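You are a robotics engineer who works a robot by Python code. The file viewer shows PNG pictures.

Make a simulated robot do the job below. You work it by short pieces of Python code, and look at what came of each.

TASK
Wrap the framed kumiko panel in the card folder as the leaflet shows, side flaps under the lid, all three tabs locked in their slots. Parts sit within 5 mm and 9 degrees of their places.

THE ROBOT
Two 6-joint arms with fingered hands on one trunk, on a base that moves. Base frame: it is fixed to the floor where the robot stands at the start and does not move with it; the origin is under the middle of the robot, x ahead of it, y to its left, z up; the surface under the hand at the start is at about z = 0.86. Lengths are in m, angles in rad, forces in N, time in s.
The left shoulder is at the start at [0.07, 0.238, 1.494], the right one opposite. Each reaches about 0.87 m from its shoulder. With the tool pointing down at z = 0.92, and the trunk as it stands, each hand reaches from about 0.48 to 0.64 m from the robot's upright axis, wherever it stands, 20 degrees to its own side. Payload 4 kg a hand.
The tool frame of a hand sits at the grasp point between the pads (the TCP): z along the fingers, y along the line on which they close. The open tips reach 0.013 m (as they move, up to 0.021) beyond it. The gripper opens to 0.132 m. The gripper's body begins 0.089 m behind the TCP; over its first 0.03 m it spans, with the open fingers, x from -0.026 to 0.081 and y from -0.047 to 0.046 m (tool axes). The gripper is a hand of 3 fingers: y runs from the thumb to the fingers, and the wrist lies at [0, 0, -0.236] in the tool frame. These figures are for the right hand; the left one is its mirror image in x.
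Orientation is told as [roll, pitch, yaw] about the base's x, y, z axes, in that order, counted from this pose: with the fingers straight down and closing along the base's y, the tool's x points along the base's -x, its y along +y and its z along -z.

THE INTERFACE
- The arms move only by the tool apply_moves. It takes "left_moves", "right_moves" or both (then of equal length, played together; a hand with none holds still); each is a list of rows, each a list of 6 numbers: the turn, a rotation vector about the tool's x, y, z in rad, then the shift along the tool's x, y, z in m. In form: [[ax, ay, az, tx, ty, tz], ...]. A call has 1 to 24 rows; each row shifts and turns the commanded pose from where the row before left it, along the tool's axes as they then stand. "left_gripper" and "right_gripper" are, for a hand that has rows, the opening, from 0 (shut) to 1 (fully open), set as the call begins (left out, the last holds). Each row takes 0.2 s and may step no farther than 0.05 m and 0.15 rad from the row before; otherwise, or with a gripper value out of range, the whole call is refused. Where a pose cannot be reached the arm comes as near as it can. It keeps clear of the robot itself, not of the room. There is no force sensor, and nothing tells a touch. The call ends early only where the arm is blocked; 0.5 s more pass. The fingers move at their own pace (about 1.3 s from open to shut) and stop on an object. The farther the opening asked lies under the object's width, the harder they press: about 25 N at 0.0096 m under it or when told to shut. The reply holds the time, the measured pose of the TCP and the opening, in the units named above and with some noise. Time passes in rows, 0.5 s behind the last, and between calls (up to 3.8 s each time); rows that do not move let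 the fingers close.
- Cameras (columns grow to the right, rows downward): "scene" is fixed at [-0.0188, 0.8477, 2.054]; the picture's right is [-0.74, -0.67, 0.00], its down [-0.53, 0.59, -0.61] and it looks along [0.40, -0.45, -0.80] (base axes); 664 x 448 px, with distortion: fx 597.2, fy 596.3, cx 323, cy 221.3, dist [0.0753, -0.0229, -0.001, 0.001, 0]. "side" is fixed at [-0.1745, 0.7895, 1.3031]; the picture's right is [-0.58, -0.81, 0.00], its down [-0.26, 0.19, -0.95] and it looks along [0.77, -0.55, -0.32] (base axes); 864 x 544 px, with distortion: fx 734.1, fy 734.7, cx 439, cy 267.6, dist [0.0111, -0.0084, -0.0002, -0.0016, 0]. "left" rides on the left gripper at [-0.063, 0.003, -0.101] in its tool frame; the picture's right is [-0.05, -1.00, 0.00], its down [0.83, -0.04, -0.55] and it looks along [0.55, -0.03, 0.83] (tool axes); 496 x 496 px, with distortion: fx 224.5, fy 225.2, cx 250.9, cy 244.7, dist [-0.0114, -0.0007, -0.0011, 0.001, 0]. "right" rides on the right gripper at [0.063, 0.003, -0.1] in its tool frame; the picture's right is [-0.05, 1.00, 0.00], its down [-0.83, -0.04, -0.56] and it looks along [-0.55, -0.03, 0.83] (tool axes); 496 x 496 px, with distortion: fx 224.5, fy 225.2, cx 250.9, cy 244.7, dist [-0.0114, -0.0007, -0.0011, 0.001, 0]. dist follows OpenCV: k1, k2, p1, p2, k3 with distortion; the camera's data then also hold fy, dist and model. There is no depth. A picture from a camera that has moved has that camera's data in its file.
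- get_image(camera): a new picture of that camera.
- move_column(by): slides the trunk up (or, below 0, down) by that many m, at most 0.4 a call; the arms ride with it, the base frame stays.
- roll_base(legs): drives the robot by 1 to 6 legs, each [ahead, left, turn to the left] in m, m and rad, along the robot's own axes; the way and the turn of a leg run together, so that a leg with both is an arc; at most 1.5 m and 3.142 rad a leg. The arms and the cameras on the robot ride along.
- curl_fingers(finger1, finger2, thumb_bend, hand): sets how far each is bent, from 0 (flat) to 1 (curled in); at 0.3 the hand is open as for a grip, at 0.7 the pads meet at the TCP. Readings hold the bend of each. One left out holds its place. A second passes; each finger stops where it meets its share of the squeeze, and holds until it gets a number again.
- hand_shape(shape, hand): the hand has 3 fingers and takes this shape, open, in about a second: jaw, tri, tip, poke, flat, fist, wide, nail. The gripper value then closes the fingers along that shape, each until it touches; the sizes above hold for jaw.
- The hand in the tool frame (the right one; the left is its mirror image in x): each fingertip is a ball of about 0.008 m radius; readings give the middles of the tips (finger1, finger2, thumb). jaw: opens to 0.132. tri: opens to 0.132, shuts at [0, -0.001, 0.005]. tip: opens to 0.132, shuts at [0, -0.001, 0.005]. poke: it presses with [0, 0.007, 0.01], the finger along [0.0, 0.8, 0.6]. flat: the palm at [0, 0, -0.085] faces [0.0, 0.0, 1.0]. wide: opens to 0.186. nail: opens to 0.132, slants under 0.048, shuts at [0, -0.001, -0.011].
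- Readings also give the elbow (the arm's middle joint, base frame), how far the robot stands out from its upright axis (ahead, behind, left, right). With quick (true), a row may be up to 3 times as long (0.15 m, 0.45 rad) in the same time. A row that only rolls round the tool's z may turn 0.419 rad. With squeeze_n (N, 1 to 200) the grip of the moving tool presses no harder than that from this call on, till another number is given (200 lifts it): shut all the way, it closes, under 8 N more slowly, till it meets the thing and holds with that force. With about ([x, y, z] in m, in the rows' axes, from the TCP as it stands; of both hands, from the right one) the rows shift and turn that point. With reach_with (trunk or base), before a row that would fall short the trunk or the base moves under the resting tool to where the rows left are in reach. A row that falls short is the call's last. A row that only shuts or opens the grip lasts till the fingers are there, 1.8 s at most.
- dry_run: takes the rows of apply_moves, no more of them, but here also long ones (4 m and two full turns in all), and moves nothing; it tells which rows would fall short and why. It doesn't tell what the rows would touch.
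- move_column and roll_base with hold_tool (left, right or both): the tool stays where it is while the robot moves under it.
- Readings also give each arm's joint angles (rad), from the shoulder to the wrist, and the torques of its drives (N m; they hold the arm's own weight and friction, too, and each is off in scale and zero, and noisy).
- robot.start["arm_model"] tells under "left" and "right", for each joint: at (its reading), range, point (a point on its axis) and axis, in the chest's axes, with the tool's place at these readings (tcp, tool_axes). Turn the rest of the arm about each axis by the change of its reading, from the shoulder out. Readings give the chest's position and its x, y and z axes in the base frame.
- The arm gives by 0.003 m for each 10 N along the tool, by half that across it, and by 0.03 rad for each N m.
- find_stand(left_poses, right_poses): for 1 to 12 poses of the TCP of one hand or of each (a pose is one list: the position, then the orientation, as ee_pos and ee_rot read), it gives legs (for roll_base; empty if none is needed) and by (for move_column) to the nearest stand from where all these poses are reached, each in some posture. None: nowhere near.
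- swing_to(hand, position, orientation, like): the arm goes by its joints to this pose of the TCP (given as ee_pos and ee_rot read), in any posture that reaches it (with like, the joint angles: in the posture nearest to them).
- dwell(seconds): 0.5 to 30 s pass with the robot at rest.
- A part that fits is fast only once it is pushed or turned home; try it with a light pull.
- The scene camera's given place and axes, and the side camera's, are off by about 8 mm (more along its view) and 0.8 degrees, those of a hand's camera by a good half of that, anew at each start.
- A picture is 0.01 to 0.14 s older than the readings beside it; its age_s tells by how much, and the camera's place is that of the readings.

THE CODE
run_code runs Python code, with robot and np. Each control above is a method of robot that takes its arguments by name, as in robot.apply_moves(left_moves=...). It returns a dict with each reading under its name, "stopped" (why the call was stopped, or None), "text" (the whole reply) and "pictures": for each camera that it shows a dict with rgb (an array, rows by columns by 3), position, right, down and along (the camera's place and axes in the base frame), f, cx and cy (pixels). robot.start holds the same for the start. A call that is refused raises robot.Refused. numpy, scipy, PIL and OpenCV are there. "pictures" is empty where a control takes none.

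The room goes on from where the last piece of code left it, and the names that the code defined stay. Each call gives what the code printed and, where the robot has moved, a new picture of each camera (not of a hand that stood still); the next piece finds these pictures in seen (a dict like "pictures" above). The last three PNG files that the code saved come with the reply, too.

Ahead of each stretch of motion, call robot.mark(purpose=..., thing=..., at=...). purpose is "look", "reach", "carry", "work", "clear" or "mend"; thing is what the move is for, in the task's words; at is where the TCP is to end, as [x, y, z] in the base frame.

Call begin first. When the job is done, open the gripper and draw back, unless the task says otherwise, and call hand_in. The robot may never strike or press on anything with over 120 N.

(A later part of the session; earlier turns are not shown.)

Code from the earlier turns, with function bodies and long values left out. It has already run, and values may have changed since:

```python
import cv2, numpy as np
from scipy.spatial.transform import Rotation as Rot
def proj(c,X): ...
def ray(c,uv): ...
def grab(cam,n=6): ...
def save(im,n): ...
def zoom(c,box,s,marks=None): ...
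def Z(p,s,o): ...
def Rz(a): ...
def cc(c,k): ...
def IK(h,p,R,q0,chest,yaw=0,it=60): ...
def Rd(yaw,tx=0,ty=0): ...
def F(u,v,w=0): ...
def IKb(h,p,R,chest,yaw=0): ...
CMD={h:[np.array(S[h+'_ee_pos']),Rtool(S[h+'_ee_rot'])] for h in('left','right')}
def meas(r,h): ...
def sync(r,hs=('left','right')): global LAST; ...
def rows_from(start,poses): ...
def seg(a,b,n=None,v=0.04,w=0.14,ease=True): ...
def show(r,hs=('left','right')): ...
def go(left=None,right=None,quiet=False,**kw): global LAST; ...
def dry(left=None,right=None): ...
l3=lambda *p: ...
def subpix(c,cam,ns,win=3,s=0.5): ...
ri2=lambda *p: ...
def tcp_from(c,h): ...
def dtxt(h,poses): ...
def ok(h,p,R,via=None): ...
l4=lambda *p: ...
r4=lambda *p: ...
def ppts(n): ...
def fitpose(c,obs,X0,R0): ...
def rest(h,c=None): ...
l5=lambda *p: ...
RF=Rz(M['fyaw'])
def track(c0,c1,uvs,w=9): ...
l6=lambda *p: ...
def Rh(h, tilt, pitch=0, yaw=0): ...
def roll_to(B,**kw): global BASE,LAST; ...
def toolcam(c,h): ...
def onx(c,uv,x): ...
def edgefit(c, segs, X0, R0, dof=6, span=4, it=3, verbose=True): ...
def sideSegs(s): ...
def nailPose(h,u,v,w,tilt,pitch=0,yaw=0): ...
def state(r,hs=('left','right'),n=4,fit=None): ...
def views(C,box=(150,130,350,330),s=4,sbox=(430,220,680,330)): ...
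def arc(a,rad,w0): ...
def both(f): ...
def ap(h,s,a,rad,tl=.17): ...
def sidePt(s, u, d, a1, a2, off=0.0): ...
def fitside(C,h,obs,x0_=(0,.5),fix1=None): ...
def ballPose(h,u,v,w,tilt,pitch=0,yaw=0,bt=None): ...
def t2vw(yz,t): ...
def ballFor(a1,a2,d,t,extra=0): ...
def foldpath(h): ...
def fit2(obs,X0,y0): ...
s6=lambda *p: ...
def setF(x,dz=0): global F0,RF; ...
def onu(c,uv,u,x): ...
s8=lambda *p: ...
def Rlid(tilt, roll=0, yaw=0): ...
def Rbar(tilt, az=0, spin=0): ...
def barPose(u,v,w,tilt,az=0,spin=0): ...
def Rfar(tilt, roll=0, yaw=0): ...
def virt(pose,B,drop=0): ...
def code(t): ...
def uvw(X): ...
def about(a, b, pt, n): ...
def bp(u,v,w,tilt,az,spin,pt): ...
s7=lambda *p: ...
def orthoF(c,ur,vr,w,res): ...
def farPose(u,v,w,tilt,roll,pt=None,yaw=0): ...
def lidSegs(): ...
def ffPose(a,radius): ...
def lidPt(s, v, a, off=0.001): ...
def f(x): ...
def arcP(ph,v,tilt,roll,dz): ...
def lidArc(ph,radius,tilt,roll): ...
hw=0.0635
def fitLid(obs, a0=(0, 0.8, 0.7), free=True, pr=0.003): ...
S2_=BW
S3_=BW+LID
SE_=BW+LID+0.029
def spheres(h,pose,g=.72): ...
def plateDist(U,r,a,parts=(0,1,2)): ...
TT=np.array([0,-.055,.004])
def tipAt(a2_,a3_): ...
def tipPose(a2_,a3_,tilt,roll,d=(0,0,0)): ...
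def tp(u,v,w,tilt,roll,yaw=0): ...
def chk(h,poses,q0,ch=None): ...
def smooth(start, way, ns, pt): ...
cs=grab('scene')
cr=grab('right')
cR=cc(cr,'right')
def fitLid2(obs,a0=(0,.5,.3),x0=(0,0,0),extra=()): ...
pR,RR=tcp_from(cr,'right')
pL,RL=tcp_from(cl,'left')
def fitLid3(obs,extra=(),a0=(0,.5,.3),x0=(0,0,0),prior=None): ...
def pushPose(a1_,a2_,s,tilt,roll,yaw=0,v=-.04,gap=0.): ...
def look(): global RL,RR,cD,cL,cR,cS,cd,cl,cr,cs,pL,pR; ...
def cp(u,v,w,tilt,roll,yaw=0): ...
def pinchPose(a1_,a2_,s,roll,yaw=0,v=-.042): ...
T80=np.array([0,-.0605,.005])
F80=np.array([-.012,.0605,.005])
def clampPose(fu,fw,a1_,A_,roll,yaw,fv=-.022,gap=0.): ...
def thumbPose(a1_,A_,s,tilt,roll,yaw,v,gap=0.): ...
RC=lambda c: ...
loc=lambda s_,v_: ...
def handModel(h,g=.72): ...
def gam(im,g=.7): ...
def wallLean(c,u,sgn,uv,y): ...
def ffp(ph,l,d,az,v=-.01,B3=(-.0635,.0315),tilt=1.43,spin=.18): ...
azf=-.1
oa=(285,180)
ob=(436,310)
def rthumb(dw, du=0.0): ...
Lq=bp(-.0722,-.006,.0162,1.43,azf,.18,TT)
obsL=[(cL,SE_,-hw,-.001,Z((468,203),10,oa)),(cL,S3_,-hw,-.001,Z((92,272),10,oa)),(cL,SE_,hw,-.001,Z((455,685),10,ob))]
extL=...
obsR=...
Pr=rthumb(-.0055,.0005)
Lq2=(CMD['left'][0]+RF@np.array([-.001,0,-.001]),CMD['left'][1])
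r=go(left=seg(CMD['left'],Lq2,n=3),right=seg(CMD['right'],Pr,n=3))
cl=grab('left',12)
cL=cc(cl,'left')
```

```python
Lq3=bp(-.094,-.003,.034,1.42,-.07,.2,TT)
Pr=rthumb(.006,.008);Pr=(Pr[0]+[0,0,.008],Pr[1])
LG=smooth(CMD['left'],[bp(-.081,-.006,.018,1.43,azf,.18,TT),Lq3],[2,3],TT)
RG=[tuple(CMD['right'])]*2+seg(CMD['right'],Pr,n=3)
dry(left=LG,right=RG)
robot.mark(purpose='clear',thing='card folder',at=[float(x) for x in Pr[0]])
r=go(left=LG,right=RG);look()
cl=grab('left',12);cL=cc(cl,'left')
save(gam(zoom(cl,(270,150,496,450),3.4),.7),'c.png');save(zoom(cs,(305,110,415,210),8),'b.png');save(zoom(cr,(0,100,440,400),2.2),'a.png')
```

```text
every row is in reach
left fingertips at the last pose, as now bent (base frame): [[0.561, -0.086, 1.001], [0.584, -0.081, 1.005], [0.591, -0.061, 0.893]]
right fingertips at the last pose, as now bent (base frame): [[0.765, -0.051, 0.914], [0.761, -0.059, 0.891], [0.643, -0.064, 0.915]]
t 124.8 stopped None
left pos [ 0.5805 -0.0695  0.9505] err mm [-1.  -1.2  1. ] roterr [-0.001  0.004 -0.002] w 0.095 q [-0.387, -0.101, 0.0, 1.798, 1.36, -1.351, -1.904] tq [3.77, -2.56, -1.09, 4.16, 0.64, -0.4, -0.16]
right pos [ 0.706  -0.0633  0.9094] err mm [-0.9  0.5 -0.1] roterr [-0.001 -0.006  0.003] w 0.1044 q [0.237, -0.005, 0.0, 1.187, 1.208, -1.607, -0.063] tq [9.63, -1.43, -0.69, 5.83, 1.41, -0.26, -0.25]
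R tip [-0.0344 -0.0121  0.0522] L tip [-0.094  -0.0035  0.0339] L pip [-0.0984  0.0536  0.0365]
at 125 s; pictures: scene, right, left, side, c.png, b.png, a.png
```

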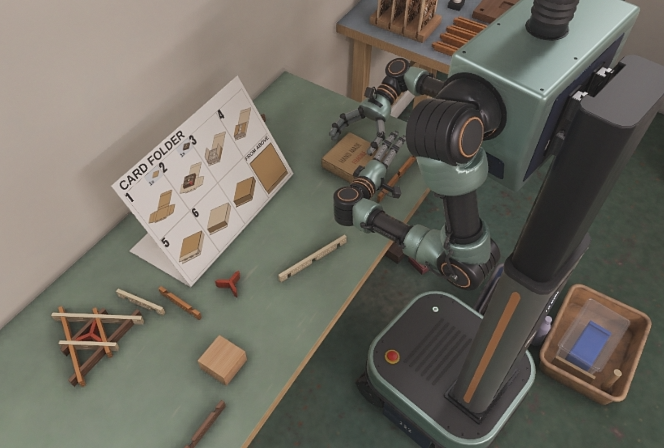

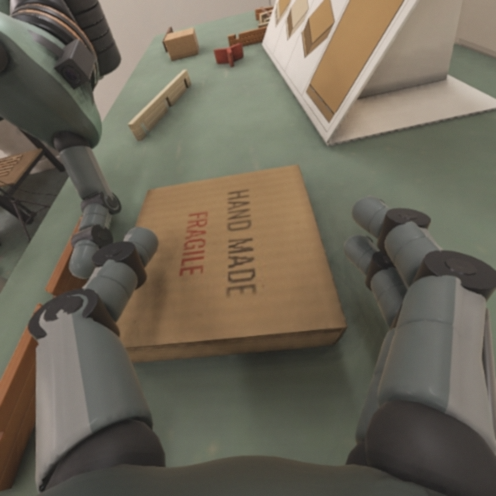

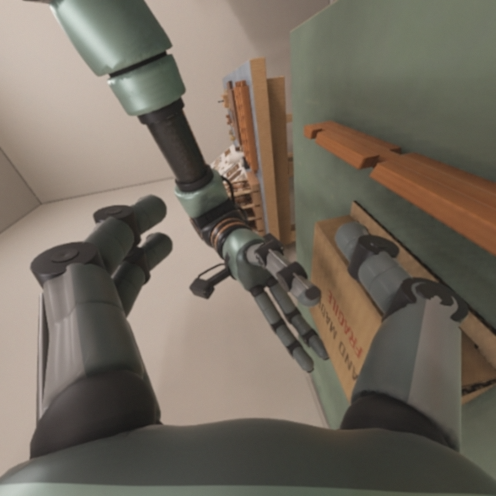

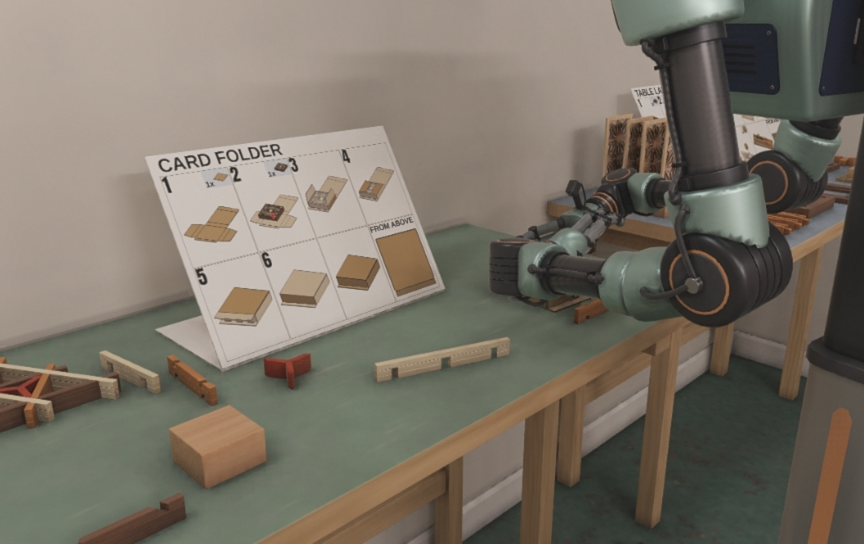

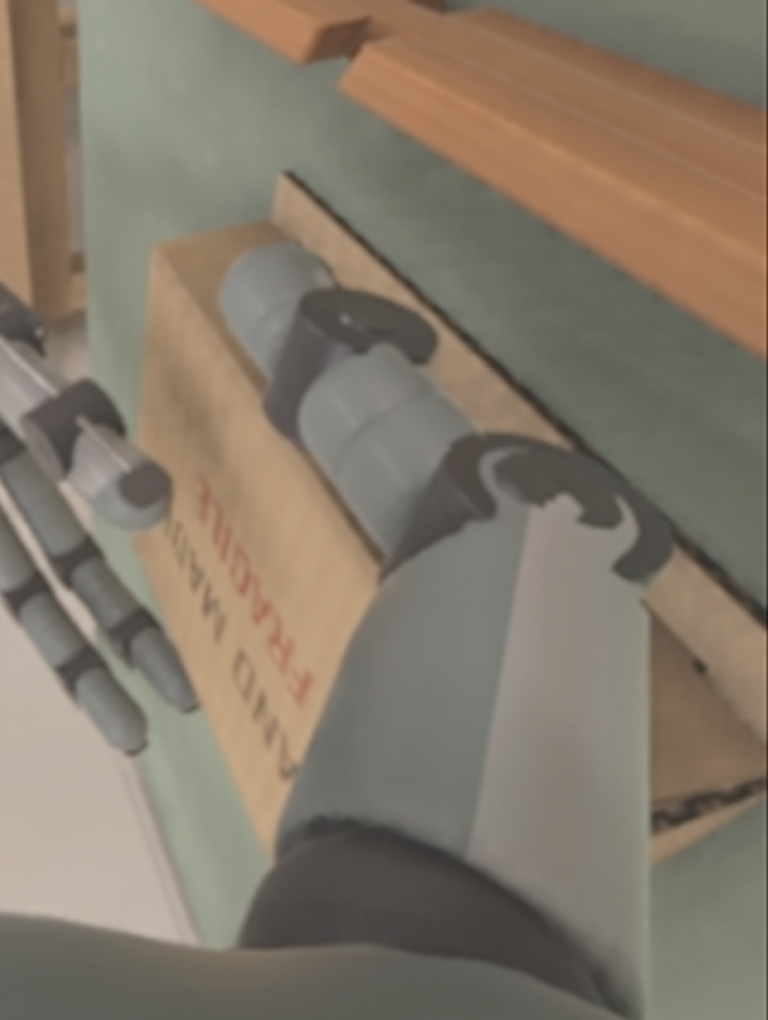

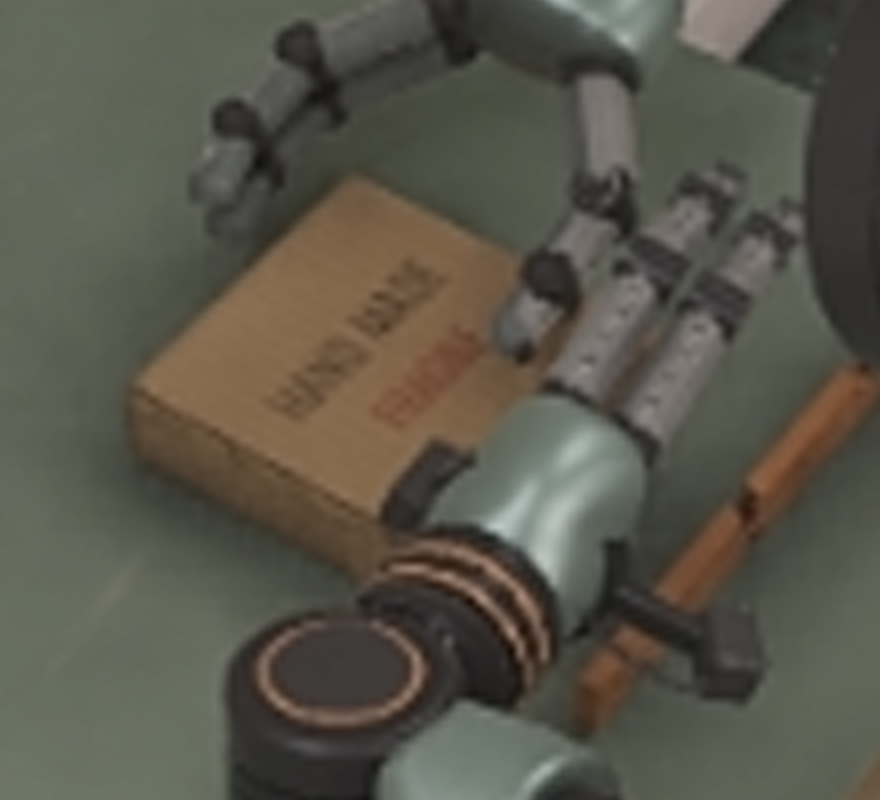

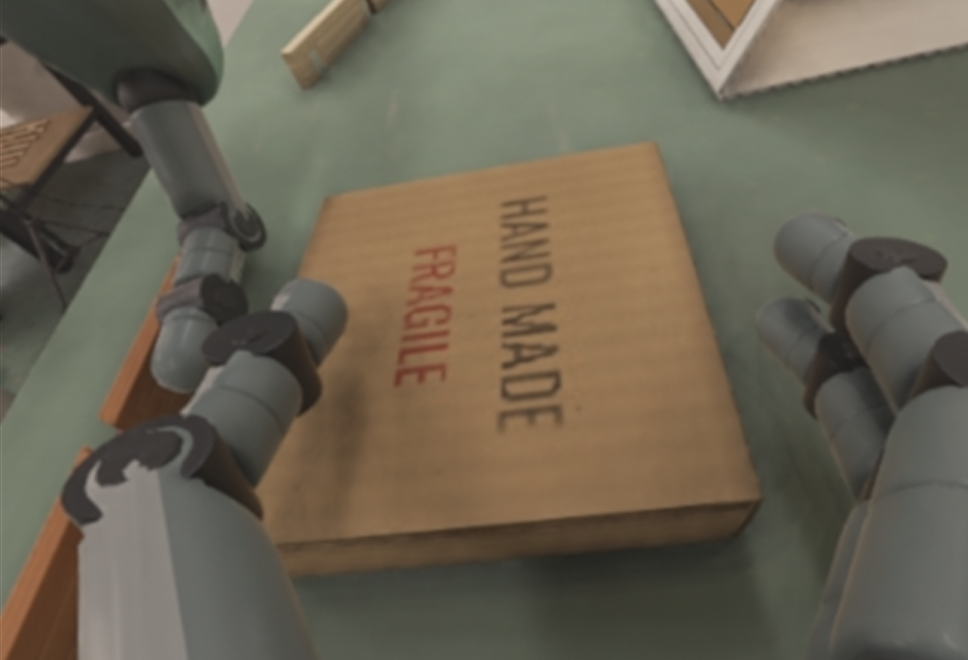

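```python
cr=grab('right',16);cR=cc(cr,'right')
save(gam(zoom(cr,(280,305,360,365),12),.6),'a.png');save(gam(zoom(cr,(115,325,195,375),12),.6),'b.png');save(gam(zoom(cl,(446,330,496,420),12),.6),'c.png')
print(uvw(cR['position']),uvw(cL['position']))
```

```text
[ 0.03   -0.0923  0.1419] [-0.1771  0.0914  0.0961]
at 125 s; pictures: a.png, b.png, c.png
```

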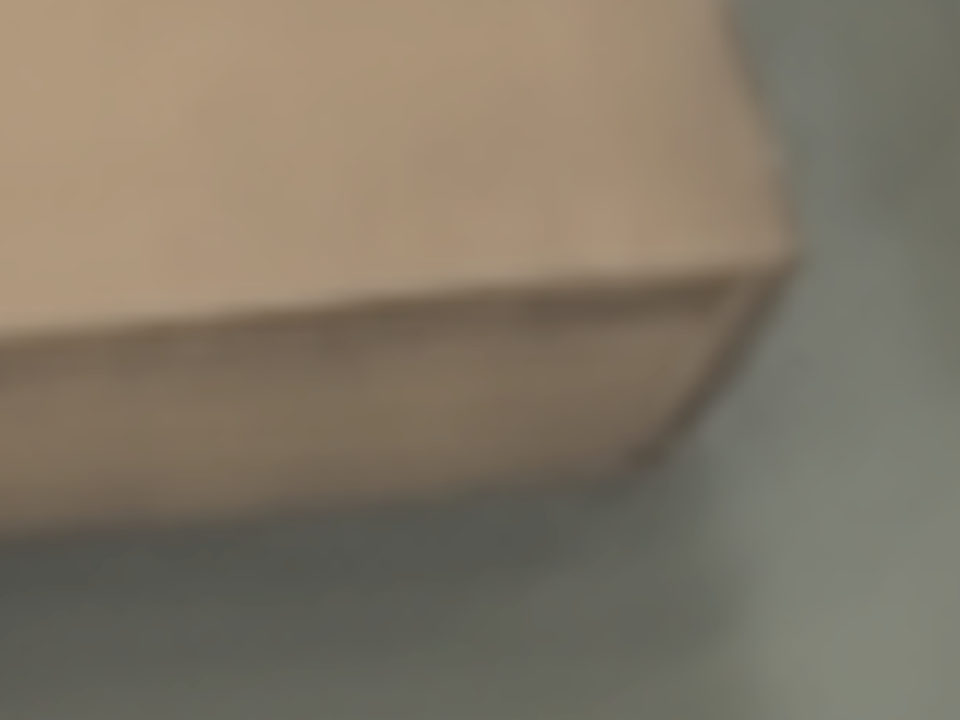

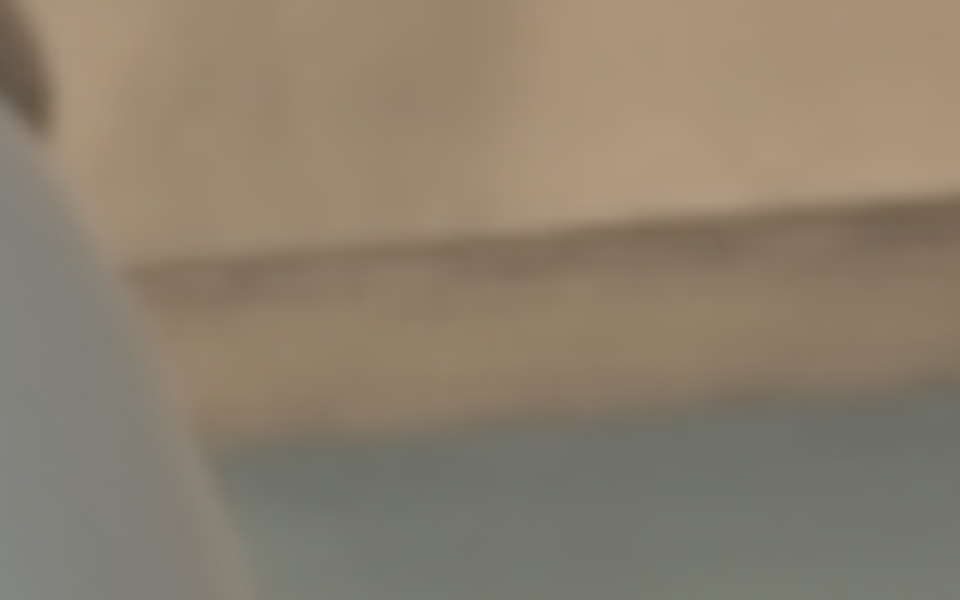

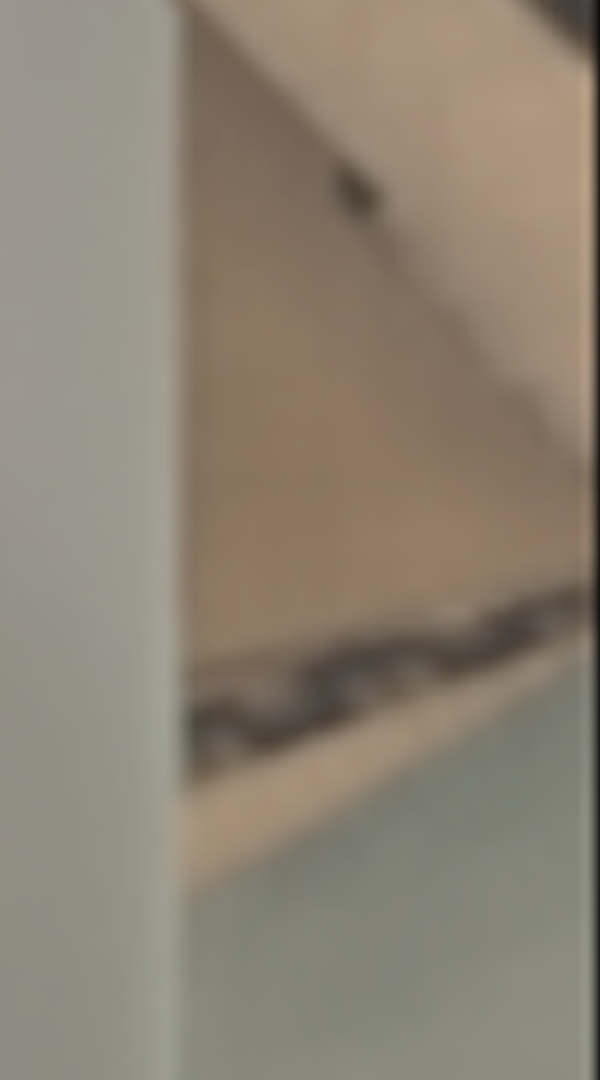

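```python
obsR=[(cR,S2_,-hw,-.001,Z((798,258),12,(280,305))),(cR,S2_,hw,-.001,Z((655,141),2.2,(0,100))),(cR,S3_,hw,-.001,Z((326,197),2.2,(0,100))),(cR,0,-hw,-.001,Z((650,467),12,(280,305)))]
xr=fitLid3(obsR,[],(1.5,1.6,1.5),prior=lambda y:[(y[6]+.0027)/.0005,(y[2]-1.55)/.01])
def toLoc(y): return lambda X:Rz(-y[5])@(uvw(X)-y[[3,4,6]])
def hit(c,uv,y,ax,val):
    L_=toLoc(y);a=L_(c['position']);d=L_(c['position']+ray(c,uv)[0])-a;return (a+d*(val-a[ax])/d[ax]).round(4)
for org,xx,ys in(((280,305),300,(305,365,515)),((115,325),300,(250,302,438))):
    print('lid edge',hit(cR,Z((xx,ys[0]),12,org),xr,2,.034),'wall top',hit(cR,Z((xx,ys[1]),12,org),xr,2,.029),'bottom',hit(cR,Z((xx,ys[2]),12,org),xr,2,.001))
oc=(270,150);od=(446,330)
obsL=[(cL,SE_,-hw,-.001,Z((268,222),3.4,oc)),(cL,S3_,-hw,-.001,Z((155,245),3.4,oc))]
extL=[(cL,(-.077,-.0635,.002),Z((281,177),3.4,oc)),(cL,(-.0658,.052,.002),Z((380,195),12,od)),(cL,(.0645,.0635,.034),Z((272,858),3.4,oc)*1)]
xl=fitLid3(obsL,extL[:2],(1.57,1.57,1.57),prior=lambda y:[(y[0]-1.57)/.02,(y[1]-1.57)/.02,(y[2]-1.57)/.02,(y[5]-xr[5])/.02])
for uv in((190,665),(590,580)): print('flap edge',hit(cL,Z(uv,12,od),xl,0,-.065))
for uv in((190,795),(590,630)): print('wall edge',hit(cL,Z(uv,12,od),xl,0,-.0617))
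```

```text
ang [88.  92.7 88.8] du,dv,dz mm [-3.8  1.5 -2.7] yaw -2.2 res [-0.2  0.4  0.9 -0.  -0.6  0.4 -0.1 -0.7 -0.   0. ]
lid edge [ 0.0467 -0.0635  0.034 ] wall top [ 0.0467 -0.0645  0.029 ] bottom [ 0.0476 -0.0647  0.001 ]
lid edge [-0.0358 -0.0638  0.034 ] wall top [-0.0385 -0.0646  0.029 ] bottom [-0.0551 -0.0647  0.001 ]
ang [90.3 90.3 90.3] du,dv,dz mm [-1.3  2.2 -1.7] yaw -2.1 res [ 0.5 -0.4 -0.5  0.6  0.1 -0.1 -0.1 -0.   0.3  0.3  0.3  0.1]
flap edge [-0.065   0.0639  0.0205]
flap edge [-0.065   0.0646  0.006 ]
wall edge [-0.0617  0.0668  0.0215]
wall edge [-0.0617  0.0654  0.0048]
at 125 s; pictures: none, as the robot has not moved
```

```python
tc=uvw(CMD['right'][0]+CMD['right'][1]@T80);print(tc)
Pr=(CMD['right'][0]+RF@np.array([0,.003,.0374-tc[2]]),CMD['right'][1]);print(uvw(Pr[0]+Pr[1]@F80))
LH=smooth(CMD['left'],[bp(-.083,.062,.040,1.39,0,.2,TT),bp(-.058,.088,.027,1.37,.03,.2,TT),bp(-.037,.086,.0175,1.36,.04,.2,TT)],[3,2,2],TT)
LH+=[bp(-.036,v_,.0172,1.36,.04,.2,TT) for v_ in(.081,.078,.0762,.075)]
def boxDist(U,r_,y):
    Q=(U-y[[3,4,6]])@Rz(y[5]);d=np.maximum(np.abs(Q-[0,.0015,.017])-[.065,.0665,.017],0);return (np.linalg.norm(d,axis=1)-r_).min()
for P_ in LH:
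    U,r_=spheres('left',P_);print(U[20].round(4),round(boxDist(U,r_,xl),4),(U[21:,2]-r_[21:]).min().round(3))
RH=[tuple(CMD['right'])]*2+seg(CMD['right'],Pr,n=4)
t_=robot.dry_run(left_moves=rows_from(CMD['left'],LH),right_moves=rows_from(CMD['right'],RH+[RH[-1]]*(len(LH)-len(RH))))['text'];print(t_)
```

```text
[-0.0395 -0.0106  0.0528]
[ 0.079  -0.02    0.0131]
[-0.0905  0.0218  0.0382] 0.0171 0.056
[-0.0869  0.0435  0.0398] 0.0147 0.058
[-0.083  0.062  0.04 ] 0.0118 0.059
[-0.0722  0.0794  0.0349] 0.0026 0.055
[-0.058  0.088  0.027] 0.0072 0.048
[-0.0474  0.0872  0.0218] 0.0067 0.043
[-0.037   0.086   0.0175] 0.006 0.039
[-0.036   0.081   0.0172] 0.001 0.039
[-0.036   0.078   0.0172] -0.002 0.039
[-0.036   0.0762  0.0172] -0.0038 0.039
[-0.036   0.075   0.0172] -0.005 0.039
every row is in reach
left fingertips at the last pose, as now bent (base frame): [[0.607, -0.004, 0.983], [0.63, -0.002, 0.988], [0.638, 0.023, 0.879]]
right fingertips at the last pose, as now bent (base frame): [[0.765, -0.048, 0.899], [0.763, -0.057, 0.876], [0.643, -0.061, 0.9]]
at 125 s; pictures: scene, side
```

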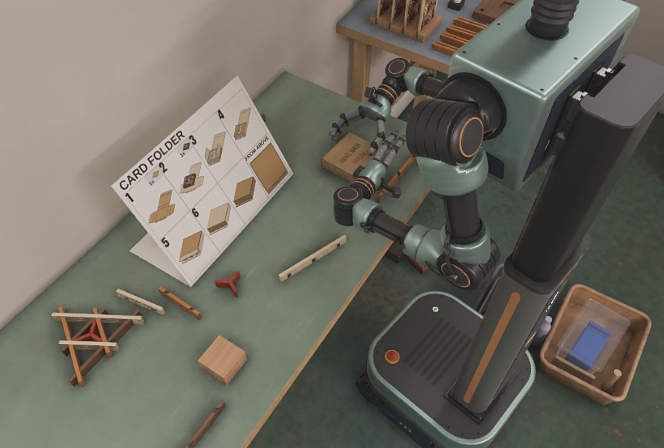

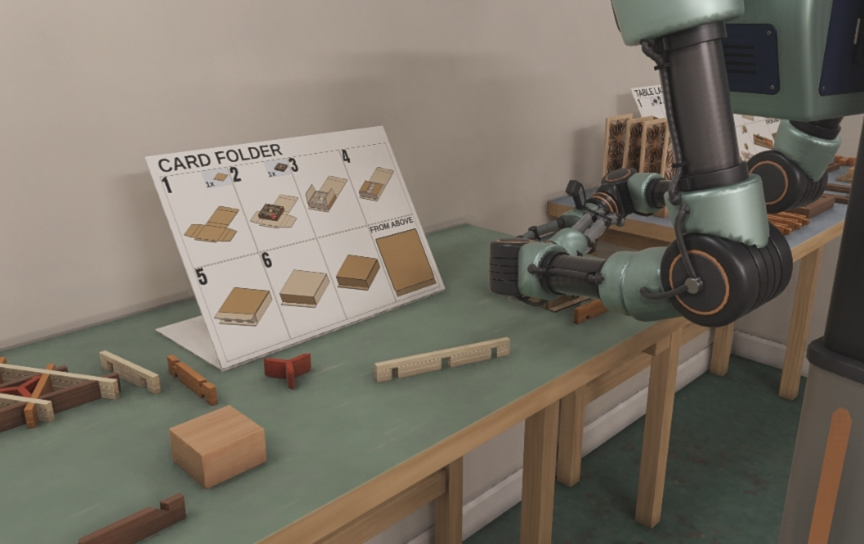

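```python
LH=smooth(CMD['left'],[bp(-.087,.072,.039,1.39,0,.2,TT),bp(-.063,.094,.027,1.37,.03,.2,TT),bp(-.037,.087,.0175,1.36,.04,.2,TT)],[3,2,2],TT)
print([round(boxDist(*spheres('left',P_),xl),4) for P_ in LH])
robot.mark(purpose='reach',thing='left side wall of the card folder',at=[float(x) for x in LH[-1][0]])
r=go(left=LH,right=RH);look()
cl=grab('left',16);cL=cc(cl,'left');cl0=cl
save(gam(zoom(cl,(240,90,440,330),4.2),.7),'c.png');save(zoom(cs,(305,110,415,210),8),'b.png')
```

```text
[np.float64(0.0185), np.float64(0.0172), np.float64(0.0156), np.float64(0.0118), np.float64(0.013), np.float64(0.0114), np.float64(0.007)]
t 126.6 stopped None
left pos [0.624  0.0246 0.9341] err mm [-2.4 -1.5  1.5] roterr [-0.004 -0.002  0.002] w 0.095 q [-0.183, 0.199, 0.0, 1.606, 1.585, -1.408, -1.899] tq [6.57, 0.98, -1.03, 4.15, 0.52, -0.26, -0.09]
right pos [ 0.7048 -0.0604  0.8968] err mm [-1.7  0.4  2.6] roterr [ 0.002 -0.002  0.003] w 0.105 q [0.251, -0.012, 0.0, 1.117, 1.201, -1.587, -0.11] tq [9.18, -1.22, -0.52, 4.78, 0.49, -0.13, -0.33]
R tip [-0.0355 -0.0085  0.0382] L tip [-0.0379  0.0865  0.0182] L pip [-0.0368  0.1435  0.024 ]
at 127 s; pictures: scene, right, left, side, c.png, b.png
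```

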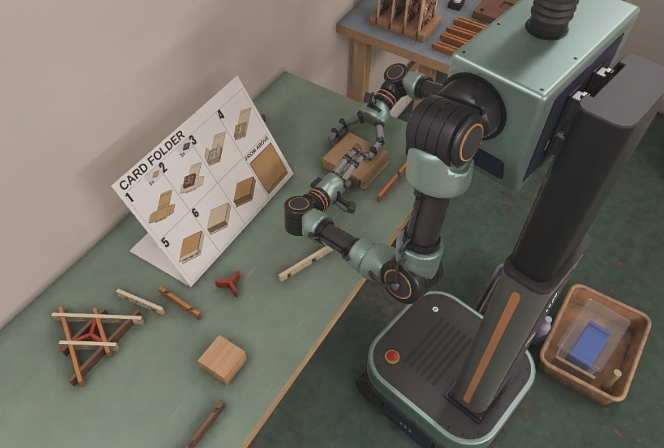

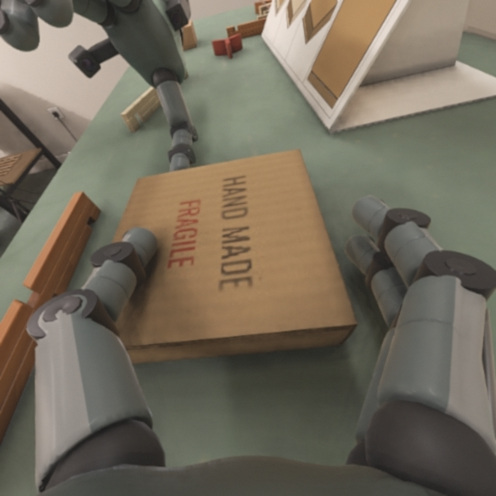

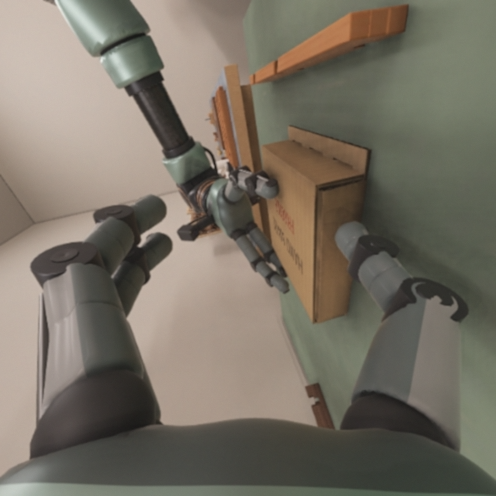

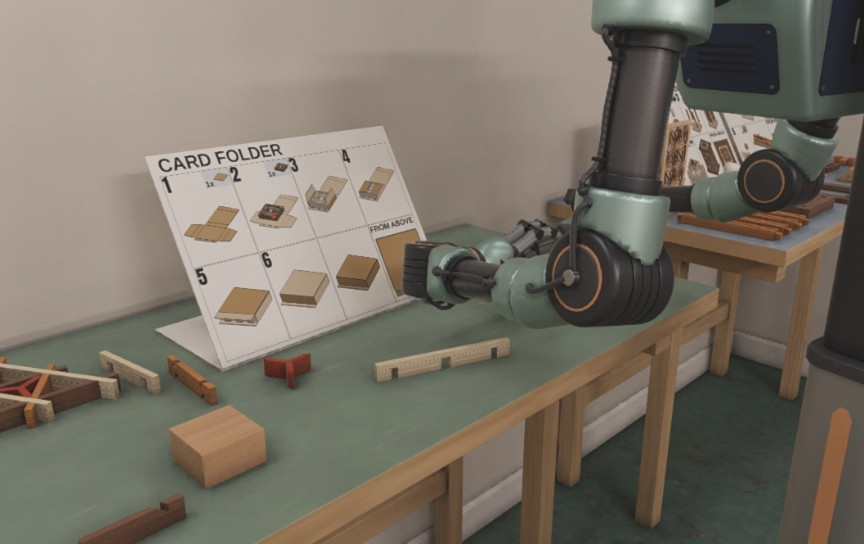

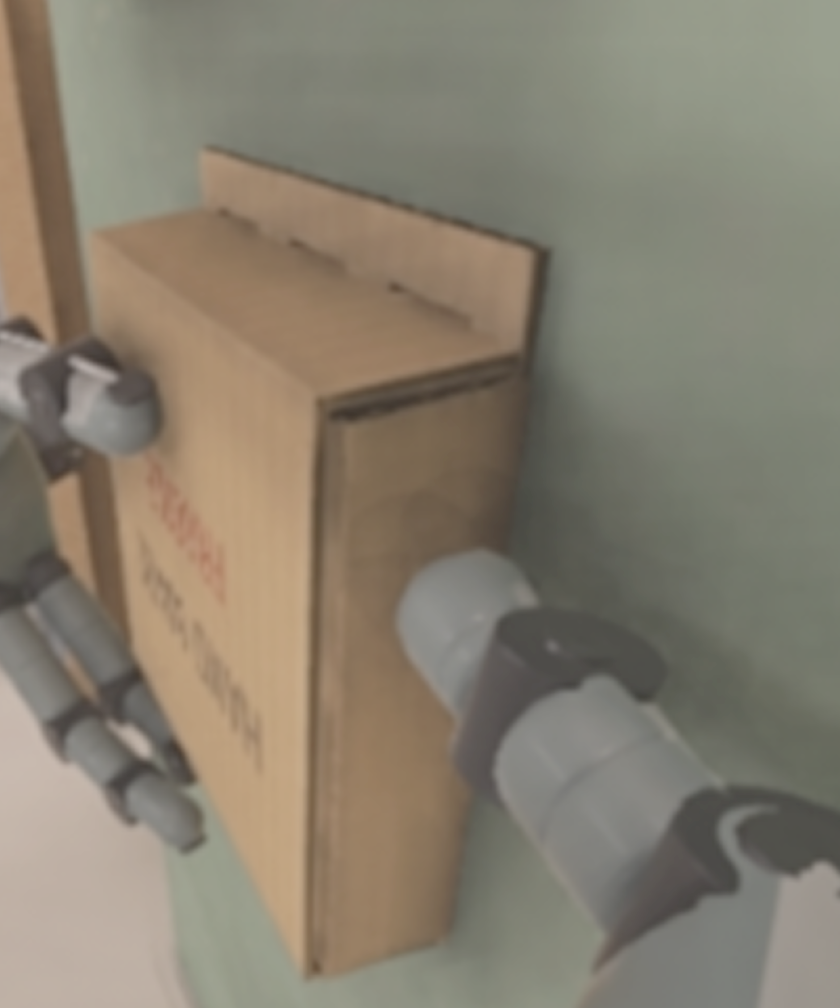

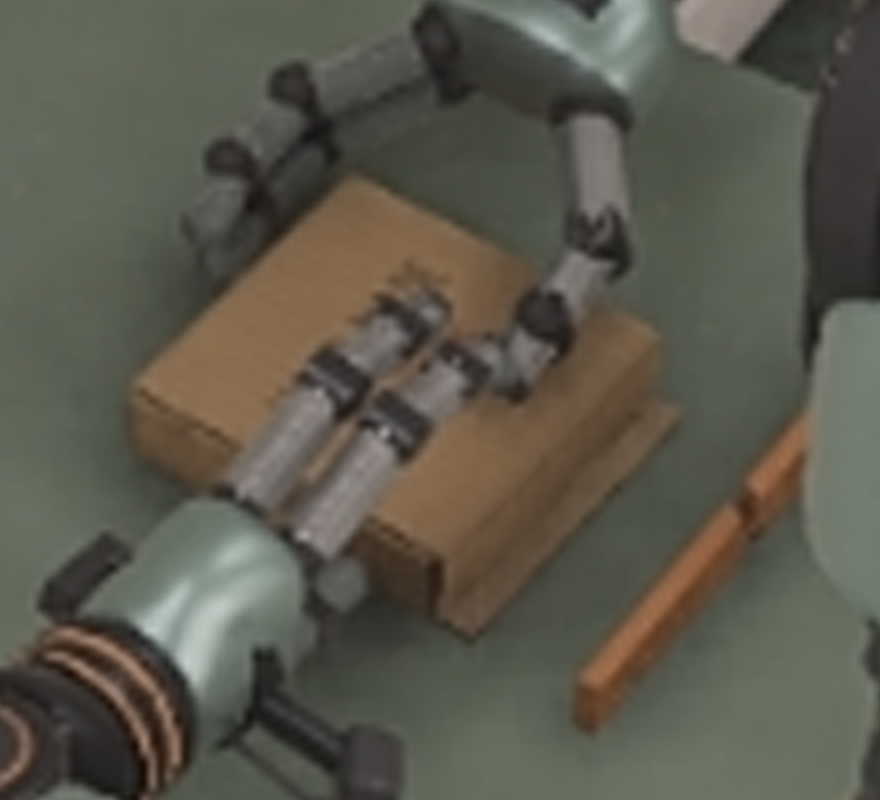

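```python
oe=(240,90);se=4.2
obsL=[(cL,S3_,-hw,-.001,Z((94,232),se,oe)),(cL,S3_,hw,-.001,Z((317,400),se,oe)),(cL,S2_,hw,-.001,Z((306,980),se,oe)),(cL,SE_,hw,-.001,Z((518,351),se,oe)),(cL,SE_,-hw,-.001,Z((203,208),se,oe))]
extL=[(cL,(-.077,-.0635,.002),Z((202,150),se,oe)),(cL,(-.077,.0635,.002),Z((536,249),se,oe)),(cL,(-.077,.0635,0),Z((549,251),se,oe))]
xl=fitLid3(obsL,extL,(1.57,1.57,1.57))
print('wall front outer edge',hit(cL,Z((345,421),se,oe),xl,0,-.0617),hit(cL,Z((512,375),se,oe),xl,0,-.0617))
print('wall top rear',hit(cL,Z((322,974),se,oe),xl,0,.0617),'bottom rear',hit(cL,Z((447,940),se,oe),xl,0,.0617))
print('tip in folder frame',toLoc(xl)(pL+RL@np.array([0,-.0555,.004])),proj(cL,pL+RL@np.array([0,-.0555,.004])),Z((465,615),se,oe))
save(gam(zoom(cl,(305,160,375,205),14),.7),'c.png')
```

```text
ang [89.3 91.5 90.5] du,dv,dz mm [-3.6  2.4 -1.9] yaw -2.0 res [-1.2  0.5  0.  -0.1 -0.3 -0.4  0.5 -0.   0.4  0.1  0.2 -0.  -0.1  0.6  0.1 -0.6]
wall front outer edge [-0.0617  0.0679  0.0304] [-0.0617  0.0658  0.0048]
wall top rear [0.0617 0.0657 0.0304] bottom rear [0.0617 0.0662 0.0023]
tip in folder frame [-0.0371  0.083   0.0197] [350.608  235.8463] [350.7143 236.4286]
at 127 s; pictures: c.png
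```

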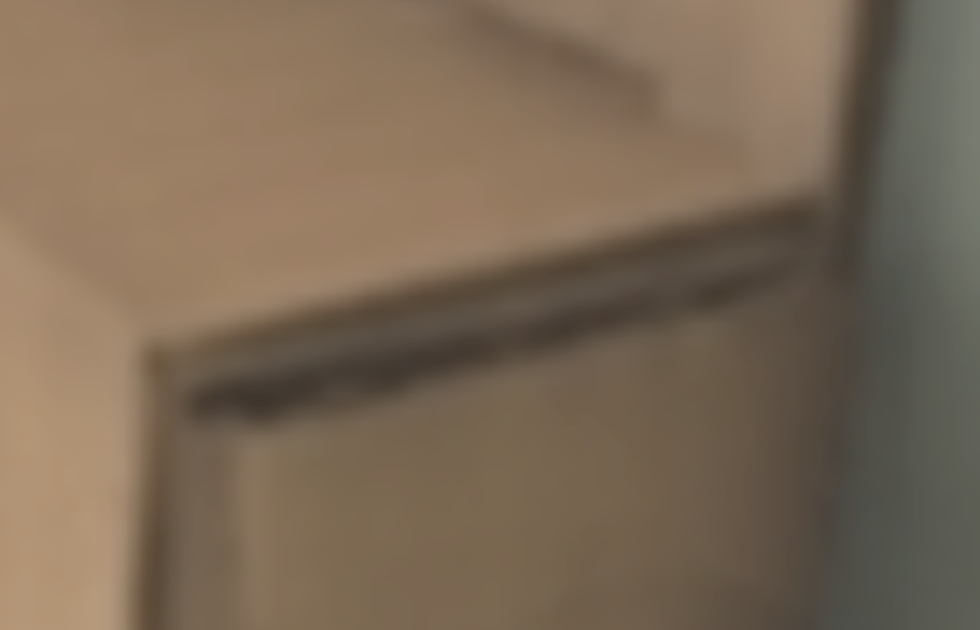

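```python
LI=[bp(-.036,v_,.0172,1.36,.04,.2,TT) for v_ in(.082,.0785,.0763,.075)]
robot.mark(purpose='work',thing='left side wall of the card folder',at=[float(x) for x in LI[-1][0]])
r=go(left=LI);look();cl=grab('left',16);cL=cc(cl,'left')
save(gam(zoom(cl,(240,90,440,350),4.2),.7),'b.png');save(gam(zoom(cl,(310,165,380,210),14),.7),'c.png')
```

```text
t 127.6 stopped None
left pos [0.6276 0.0135 0.9323] err mm [-1.3 -0.8 -0. ] roterr [ 0.002 -0.002  0.004] w 0.095 q [-0.175, 0.164, 0.0, 1.606, 1.545, -1.408, -1.89] tq [6.61, 0.0, -1.11, 4.5, 0.58, -0.19, -0.12]
R tip [-0.0357 -0.0083  0.0383] L tip [-0.037   0.0752  0.0165] L pip [-0.0361  0.1322  0.0225]
at 128 s; pictures: scene, left, side, b.png, c.png
```

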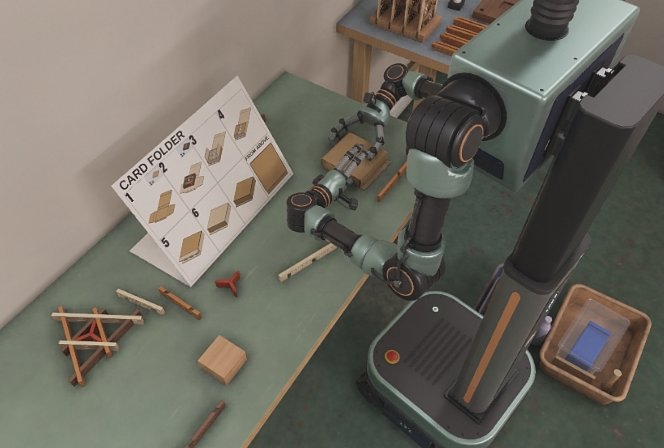

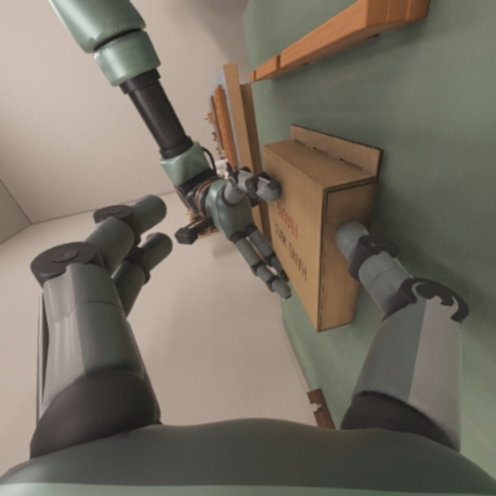

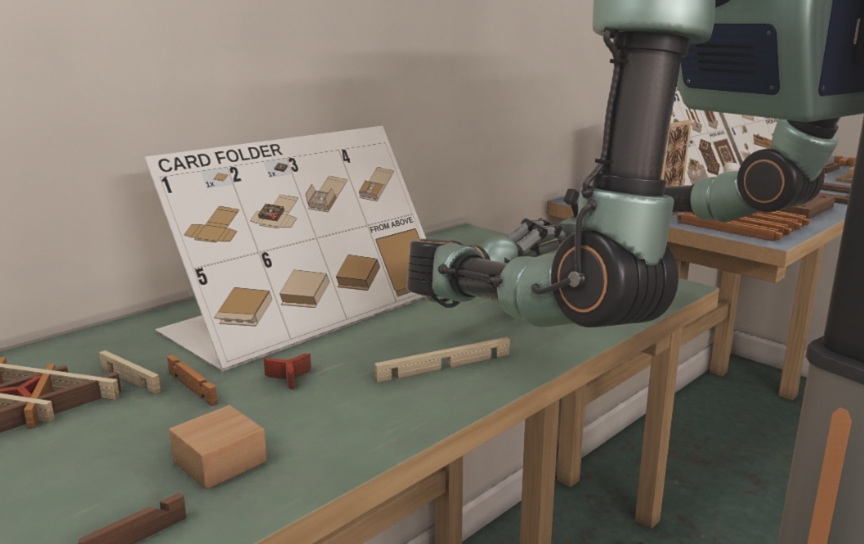

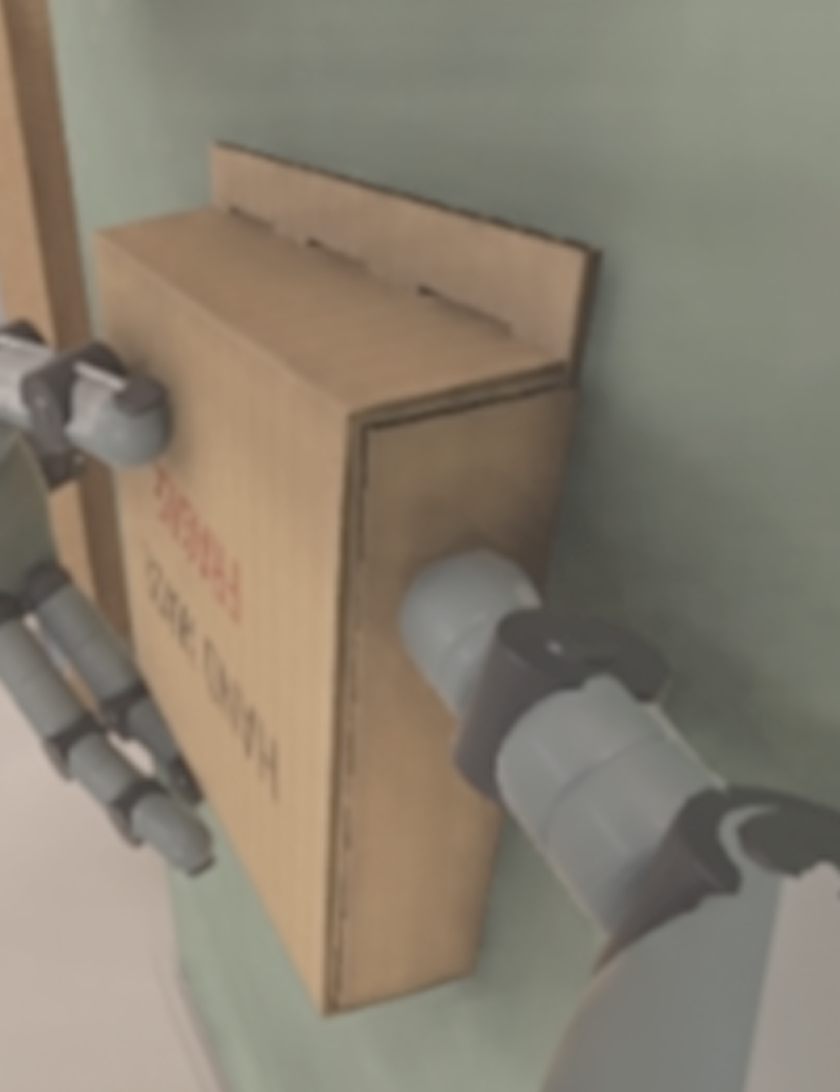

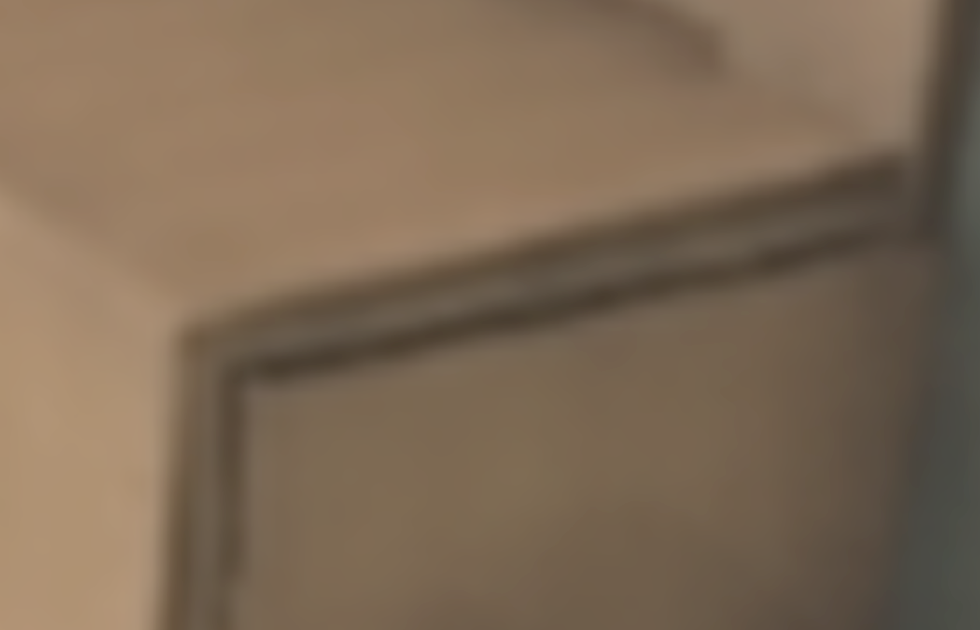

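```python
LJ=smooth(CMD['left'],[bp(-.037,.087,.019,1.36,.04,.2,TT),bp(-.04,.102,.03,1.34,.04,.2,TT)],[2,2],TT)
Pr=(CMD['right'][0]+RF@np.array([.003,-.012,.032]),CMD['right'][1])
RJ=[tuple(CMD['right'])]+seg(CMD['right'],Pr,n=3)
dry(left=LJ,right=RJ)
robot.mark(purpose='clear',thing='card folder',at=[float(x) for x in Pr[0]])
r=go(left=LJ,right=RJ);look();cl=grab('left',16);cL=cc(cl,'left');cr=grab('right',16);cR=cc(cr,'right')
save(gam(zoom(cl,(240,90,440,350),4.2),.7),'b.png');save(gam(zoom(cl,(310,155,380,200),14),.7),'c.png');save(gam(zoom(cr,(110,160,380,380),3.6),.7),'a.png')
```

```text
every row is in reach
left fingertips at the last pose, as now bent (base frame): [[0.6, 0.02, 0.995], [0.623, 0.022, 1.0], [0.631, 0.049, 0.891]]
right fingertips at the last pose, as now bent (base frame): [[0.769, -0.06, 0.93], [0.768, -0.068, 0.908], [0.647, -0.072, 0.932]]
t 128.8 stopped None
left pos [0.6185 0.0398 0.9465] err mm [-3.1  0.3  1.6] roterr [ 0.    -0.002  0.   ] w 0.095 q [-0.208, 0.255, 0.0, 1.672, 1.609, -1.393, -1.852] tq [6.05, 1.69, -1.06, 4.16, 0.64, -0.24, -0.16]
right pos [ 0.7088 -0.0726  0.9275] err mm [-2.2 -0.2  1.3] roterr [-0.    -0.006  0.005] w 0.105 q [0.236, 0.016, 0.0, 1.243, 1.229, -1.632, -0.016] tq [9.71, -0.91, -0.32, 5.81, 1.44, -0.3, -0.24]
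R tip [-0.0334 -0.0223  0.0679] L tip [-0.0399  0.1032  0.0304] L pip [-0.039   0.1601  0.0376]
at 129 s; pictures: scene, right, left, side, b.png, c.png, a.png
```

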